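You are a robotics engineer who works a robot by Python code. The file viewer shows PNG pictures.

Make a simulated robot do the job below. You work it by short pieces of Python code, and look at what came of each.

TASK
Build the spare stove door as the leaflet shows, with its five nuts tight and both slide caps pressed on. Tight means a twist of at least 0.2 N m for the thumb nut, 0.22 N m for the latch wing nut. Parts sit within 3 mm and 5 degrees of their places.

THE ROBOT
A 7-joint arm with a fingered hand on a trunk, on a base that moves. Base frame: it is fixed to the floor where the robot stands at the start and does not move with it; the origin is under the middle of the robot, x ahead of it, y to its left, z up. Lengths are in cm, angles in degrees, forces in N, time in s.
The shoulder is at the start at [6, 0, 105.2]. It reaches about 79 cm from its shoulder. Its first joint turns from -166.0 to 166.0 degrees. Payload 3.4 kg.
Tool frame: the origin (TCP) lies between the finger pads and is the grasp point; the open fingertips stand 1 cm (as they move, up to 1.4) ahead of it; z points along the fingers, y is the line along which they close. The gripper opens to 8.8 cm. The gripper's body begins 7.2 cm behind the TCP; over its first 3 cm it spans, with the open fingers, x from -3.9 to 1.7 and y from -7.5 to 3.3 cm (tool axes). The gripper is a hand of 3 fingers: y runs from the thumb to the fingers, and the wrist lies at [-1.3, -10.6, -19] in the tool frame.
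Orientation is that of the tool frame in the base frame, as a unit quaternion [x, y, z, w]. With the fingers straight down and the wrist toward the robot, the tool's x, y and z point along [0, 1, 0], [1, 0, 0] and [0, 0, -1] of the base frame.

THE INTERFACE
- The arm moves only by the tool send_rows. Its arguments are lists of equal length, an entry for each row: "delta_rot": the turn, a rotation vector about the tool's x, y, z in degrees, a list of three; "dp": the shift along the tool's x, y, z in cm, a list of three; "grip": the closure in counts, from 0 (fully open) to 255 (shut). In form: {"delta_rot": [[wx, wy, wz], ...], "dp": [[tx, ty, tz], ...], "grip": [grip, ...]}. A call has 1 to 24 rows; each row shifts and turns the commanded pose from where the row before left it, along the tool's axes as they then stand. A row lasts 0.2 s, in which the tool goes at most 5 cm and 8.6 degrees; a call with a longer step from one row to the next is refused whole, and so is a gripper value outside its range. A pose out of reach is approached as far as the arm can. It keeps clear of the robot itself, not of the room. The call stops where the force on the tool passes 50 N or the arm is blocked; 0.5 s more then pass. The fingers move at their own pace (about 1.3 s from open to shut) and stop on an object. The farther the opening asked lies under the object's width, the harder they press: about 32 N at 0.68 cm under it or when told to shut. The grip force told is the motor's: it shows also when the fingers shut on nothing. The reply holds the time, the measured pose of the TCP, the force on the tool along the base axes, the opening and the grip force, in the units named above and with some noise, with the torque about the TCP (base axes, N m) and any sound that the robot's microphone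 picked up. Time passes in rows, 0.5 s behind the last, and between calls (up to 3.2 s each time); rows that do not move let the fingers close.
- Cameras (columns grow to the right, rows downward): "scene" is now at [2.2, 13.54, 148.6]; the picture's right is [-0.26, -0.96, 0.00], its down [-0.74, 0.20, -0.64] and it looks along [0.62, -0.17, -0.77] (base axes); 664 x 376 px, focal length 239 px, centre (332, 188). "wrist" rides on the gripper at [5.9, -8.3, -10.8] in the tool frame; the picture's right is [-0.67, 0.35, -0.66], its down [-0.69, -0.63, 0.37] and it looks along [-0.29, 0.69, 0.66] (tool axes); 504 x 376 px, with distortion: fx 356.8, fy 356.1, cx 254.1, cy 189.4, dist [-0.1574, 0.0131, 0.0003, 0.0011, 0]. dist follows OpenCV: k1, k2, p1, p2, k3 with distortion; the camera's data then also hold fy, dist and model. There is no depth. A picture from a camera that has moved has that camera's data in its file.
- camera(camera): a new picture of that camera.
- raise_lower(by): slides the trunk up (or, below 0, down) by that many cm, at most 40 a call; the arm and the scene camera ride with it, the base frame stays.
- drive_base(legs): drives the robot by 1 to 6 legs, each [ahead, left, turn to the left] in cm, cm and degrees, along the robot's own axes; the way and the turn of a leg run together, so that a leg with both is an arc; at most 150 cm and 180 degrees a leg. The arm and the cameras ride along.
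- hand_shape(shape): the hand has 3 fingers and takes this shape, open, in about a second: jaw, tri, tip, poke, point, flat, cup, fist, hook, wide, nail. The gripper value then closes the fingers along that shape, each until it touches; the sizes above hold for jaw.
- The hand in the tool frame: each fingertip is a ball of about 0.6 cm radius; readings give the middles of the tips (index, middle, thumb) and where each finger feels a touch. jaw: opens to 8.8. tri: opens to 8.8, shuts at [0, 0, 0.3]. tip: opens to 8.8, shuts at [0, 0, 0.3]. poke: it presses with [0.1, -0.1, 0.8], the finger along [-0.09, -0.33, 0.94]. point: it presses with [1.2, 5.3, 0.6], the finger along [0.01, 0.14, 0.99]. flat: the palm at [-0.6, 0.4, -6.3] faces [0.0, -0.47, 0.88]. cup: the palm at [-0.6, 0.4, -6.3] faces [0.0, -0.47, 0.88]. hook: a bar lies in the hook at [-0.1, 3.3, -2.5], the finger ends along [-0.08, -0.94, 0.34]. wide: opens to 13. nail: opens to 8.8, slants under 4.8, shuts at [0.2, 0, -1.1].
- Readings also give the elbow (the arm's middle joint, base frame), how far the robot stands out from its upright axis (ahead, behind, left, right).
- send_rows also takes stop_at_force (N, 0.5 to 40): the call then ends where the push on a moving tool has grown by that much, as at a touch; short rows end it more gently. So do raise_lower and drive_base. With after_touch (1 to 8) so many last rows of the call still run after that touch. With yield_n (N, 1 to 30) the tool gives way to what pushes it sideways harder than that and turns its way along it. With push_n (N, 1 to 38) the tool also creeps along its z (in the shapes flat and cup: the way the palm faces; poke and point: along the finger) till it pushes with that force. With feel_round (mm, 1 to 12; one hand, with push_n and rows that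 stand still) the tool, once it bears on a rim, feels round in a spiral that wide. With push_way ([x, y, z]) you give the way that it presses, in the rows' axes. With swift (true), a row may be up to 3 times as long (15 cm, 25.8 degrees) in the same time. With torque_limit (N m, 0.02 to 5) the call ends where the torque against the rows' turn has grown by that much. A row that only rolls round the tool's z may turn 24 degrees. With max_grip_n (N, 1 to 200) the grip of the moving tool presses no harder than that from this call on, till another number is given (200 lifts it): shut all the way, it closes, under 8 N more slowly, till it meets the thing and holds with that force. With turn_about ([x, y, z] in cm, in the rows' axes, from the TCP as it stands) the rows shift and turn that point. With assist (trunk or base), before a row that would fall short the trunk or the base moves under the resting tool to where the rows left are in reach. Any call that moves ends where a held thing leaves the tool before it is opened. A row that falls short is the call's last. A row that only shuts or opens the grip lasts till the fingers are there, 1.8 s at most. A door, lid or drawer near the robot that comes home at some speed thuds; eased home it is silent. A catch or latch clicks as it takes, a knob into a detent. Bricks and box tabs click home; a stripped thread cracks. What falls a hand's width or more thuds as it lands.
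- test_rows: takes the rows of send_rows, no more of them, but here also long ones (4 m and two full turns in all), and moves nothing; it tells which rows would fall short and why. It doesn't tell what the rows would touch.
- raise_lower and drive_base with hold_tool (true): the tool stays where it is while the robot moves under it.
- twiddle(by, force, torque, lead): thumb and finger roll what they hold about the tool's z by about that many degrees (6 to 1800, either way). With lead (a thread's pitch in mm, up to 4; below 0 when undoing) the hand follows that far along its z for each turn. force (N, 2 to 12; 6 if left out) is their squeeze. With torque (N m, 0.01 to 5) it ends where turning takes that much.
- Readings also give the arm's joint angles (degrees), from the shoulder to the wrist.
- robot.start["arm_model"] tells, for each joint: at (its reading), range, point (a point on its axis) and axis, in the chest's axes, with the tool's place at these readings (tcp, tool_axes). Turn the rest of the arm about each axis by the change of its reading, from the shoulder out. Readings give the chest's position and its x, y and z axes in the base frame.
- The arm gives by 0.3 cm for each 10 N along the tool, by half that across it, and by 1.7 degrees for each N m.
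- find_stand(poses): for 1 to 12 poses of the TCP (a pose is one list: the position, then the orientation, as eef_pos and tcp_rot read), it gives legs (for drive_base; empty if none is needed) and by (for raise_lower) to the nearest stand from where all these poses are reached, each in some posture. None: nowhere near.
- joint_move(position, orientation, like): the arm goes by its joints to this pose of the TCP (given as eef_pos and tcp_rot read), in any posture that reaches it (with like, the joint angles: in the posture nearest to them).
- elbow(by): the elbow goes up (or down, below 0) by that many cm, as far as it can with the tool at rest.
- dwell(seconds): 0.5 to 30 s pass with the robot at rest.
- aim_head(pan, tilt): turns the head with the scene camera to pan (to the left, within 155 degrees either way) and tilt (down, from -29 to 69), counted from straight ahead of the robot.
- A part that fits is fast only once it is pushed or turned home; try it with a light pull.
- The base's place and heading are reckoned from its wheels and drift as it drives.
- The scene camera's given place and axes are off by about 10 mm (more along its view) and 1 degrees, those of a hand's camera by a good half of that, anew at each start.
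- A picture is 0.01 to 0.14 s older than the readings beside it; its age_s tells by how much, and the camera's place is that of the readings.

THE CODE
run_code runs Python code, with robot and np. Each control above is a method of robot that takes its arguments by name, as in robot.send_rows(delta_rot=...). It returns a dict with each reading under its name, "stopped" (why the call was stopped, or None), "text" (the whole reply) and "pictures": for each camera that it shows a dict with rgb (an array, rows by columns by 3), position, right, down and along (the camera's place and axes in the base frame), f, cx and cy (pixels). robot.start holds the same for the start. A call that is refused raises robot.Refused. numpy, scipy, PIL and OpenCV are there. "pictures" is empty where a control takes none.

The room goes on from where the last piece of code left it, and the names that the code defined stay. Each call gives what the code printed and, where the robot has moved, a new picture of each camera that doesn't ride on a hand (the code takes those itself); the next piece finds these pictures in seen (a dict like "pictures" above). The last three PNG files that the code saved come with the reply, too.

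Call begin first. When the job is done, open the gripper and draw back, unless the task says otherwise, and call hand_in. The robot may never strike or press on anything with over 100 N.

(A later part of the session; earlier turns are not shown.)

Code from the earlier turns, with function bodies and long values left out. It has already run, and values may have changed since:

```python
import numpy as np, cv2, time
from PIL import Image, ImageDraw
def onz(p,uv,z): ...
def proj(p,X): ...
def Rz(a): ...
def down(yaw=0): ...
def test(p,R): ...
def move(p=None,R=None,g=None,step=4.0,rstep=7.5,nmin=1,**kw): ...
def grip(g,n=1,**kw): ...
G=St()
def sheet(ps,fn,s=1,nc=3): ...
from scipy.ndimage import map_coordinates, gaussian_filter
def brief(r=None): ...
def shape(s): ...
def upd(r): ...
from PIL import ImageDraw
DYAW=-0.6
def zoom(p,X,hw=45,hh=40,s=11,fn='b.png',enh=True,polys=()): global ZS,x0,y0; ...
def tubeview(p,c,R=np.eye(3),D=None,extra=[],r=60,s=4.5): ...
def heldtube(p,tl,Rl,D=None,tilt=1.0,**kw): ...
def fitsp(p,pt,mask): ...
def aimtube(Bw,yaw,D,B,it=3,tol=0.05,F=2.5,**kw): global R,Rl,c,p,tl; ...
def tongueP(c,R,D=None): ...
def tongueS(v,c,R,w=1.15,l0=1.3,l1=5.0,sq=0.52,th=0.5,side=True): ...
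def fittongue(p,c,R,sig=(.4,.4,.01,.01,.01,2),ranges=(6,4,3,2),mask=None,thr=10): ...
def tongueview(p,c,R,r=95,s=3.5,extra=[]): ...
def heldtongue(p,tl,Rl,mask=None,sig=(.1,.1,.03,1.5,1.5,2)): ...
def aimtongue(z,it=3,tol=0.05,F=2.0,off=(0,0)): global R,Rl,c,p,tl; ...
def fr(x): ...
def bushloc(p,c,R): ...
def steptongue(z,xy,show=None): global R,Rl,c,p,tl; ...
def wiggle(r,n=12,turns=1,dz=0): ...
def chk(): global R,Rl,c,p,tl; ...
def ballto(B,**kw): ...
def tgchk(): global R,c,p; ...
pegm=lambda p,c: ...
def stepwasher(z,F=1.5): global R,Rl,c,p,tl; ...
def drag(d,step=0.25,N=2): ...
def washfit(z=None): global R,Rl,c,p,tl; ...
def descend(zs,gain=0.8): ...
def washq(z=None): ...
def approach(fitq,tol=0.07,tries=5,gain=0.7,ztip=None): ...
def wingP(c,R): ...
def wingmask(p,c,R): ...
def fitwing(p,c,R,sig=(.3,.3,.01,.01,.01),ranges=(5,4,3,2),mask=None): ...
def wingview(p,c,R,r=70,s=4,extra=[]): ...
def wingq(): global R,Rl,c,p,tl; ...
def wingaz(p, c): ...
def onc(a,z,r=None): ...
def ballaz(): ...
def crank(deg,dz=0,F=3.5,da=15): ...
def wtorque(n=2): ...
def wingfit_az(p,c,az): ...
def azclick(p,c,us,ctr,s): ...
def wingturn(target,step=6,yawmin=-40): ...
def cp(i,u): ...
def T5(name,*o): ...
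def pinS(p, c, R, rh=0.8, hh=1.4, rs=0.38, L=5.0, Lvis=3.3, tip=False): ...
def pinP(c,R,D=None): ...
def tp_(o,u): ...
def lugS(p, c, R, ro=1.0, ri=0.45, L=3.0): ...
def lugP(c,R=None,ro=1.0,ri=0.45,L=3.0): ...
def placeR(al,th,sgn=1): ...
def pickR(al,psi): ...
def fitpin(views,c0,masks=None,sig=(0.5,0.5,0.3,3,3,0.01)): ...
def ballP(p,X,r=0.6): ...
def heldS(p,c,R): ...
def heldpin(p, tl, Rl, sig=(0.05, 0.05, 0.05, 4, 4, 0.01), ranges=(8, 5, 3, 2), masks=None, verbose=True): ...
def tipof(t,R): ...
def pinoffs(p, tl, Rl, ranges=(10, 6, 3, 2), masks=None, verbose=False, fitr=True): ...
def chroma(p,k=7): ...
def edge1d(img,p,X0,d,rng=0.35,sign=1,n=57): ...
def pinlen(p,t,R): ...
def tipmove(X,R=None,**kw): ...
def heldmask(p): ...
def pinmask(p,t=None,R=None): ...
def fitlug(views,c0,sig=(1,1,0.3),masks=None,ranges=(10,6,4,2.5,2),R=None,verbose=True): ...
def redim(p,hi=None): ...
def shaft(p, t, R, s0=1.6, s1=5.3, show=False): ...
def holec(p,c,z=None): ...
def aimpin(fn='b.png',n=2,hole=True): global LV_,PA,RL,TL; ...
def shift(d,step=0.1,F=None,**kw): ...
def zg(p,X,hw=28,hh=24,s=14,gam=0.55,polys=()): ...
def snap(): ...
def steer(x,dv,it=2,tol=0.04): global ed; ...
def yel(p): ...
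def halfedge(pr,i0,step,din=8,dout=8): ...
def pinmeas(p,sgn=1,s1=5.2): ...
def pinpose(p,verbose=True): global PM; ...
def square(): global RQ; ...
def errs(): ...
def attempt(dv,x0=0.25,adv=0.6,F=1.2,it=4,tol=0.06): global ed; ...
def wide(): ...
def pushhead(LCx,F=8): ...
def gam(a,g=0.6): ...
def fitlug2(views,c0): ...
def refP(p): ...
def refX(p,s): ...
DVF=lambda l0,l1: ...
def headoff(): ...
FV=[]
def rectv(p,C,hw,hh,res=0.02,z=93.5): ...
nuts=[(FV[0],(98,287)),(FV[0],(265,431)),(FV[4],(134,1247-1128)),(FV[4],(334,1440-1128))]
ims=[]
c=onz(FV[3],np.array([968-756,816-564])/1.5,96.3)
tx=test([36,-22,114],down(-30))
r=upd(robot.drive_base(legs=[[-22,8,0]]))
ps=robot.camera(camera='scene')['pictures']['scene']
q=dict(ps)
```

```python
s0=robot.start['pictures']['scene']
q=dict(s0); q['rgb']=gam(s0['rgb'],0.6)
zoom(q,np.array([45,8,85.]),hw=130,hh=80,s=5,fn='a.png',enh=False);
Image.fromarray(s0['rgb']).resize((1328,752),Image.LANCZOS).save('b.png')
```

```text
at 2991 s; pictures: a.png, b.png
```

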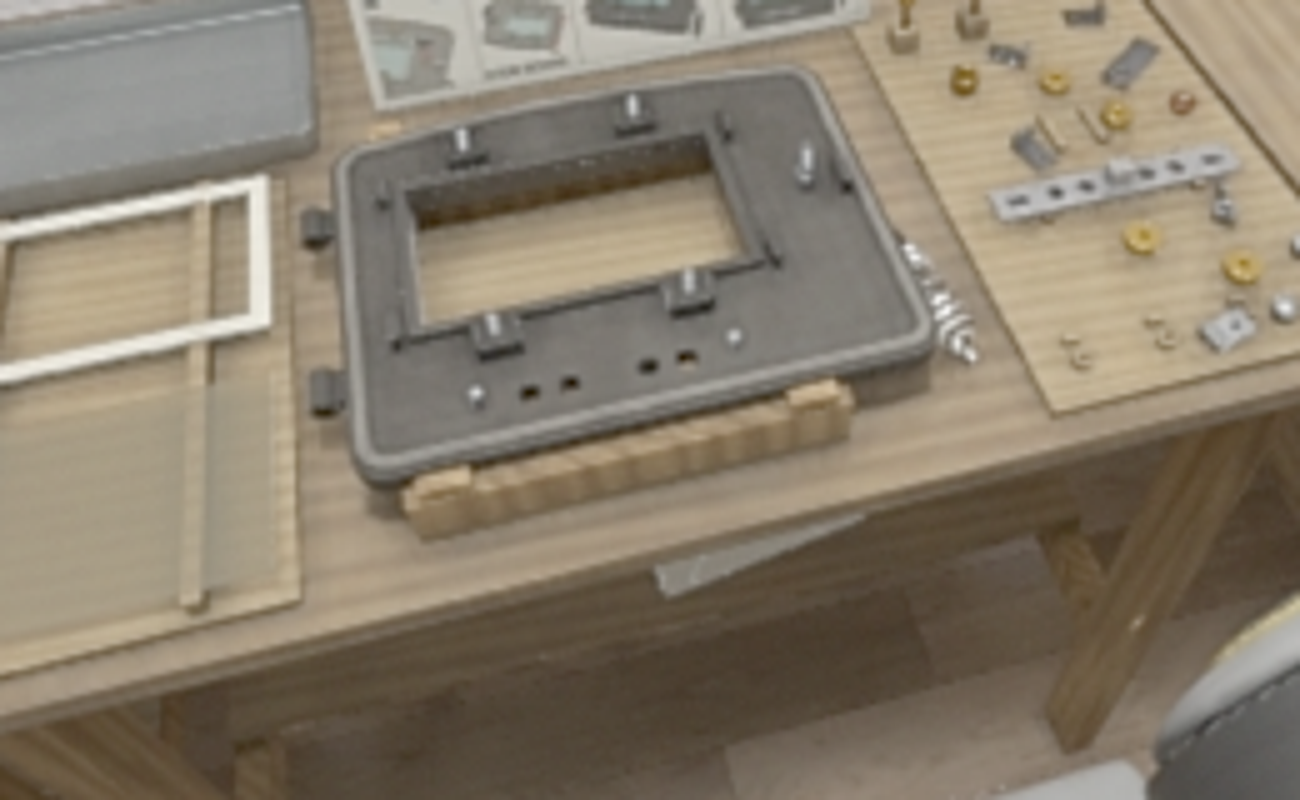

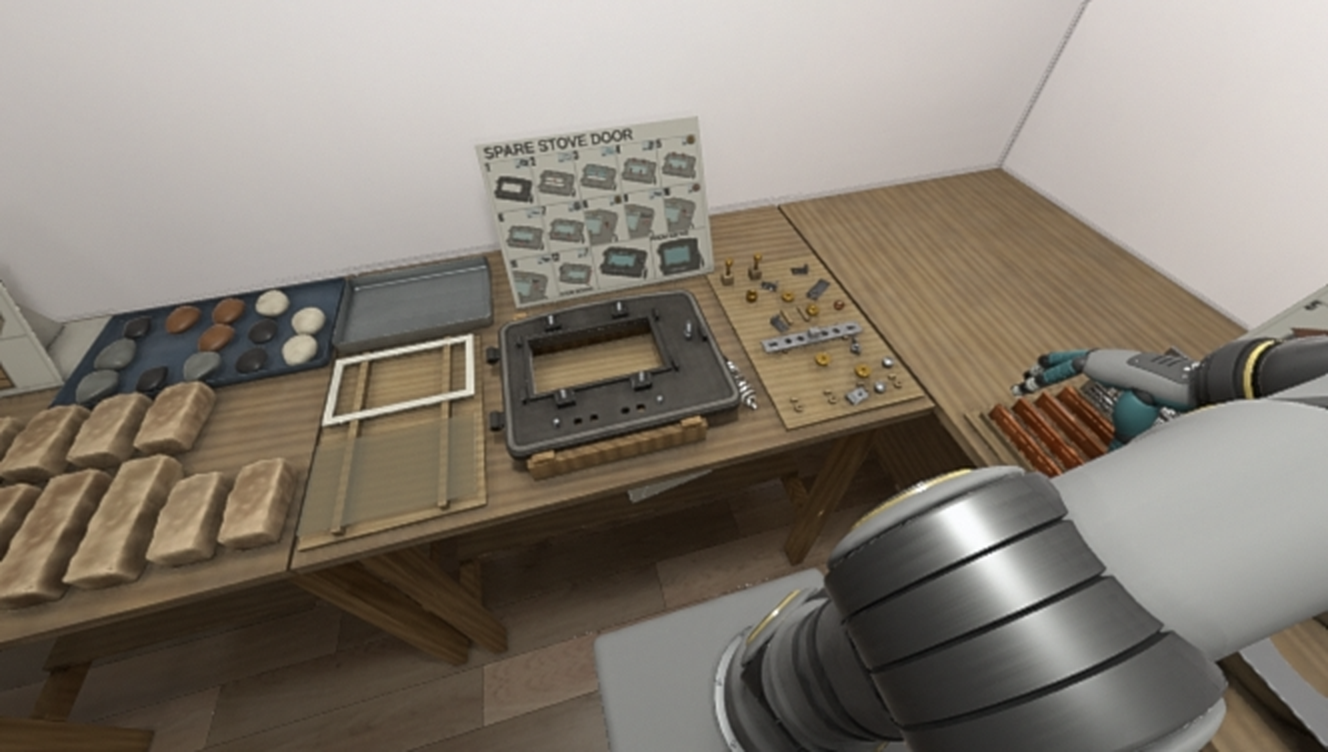

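Request:
hand_in()

```text
Handed in.
```

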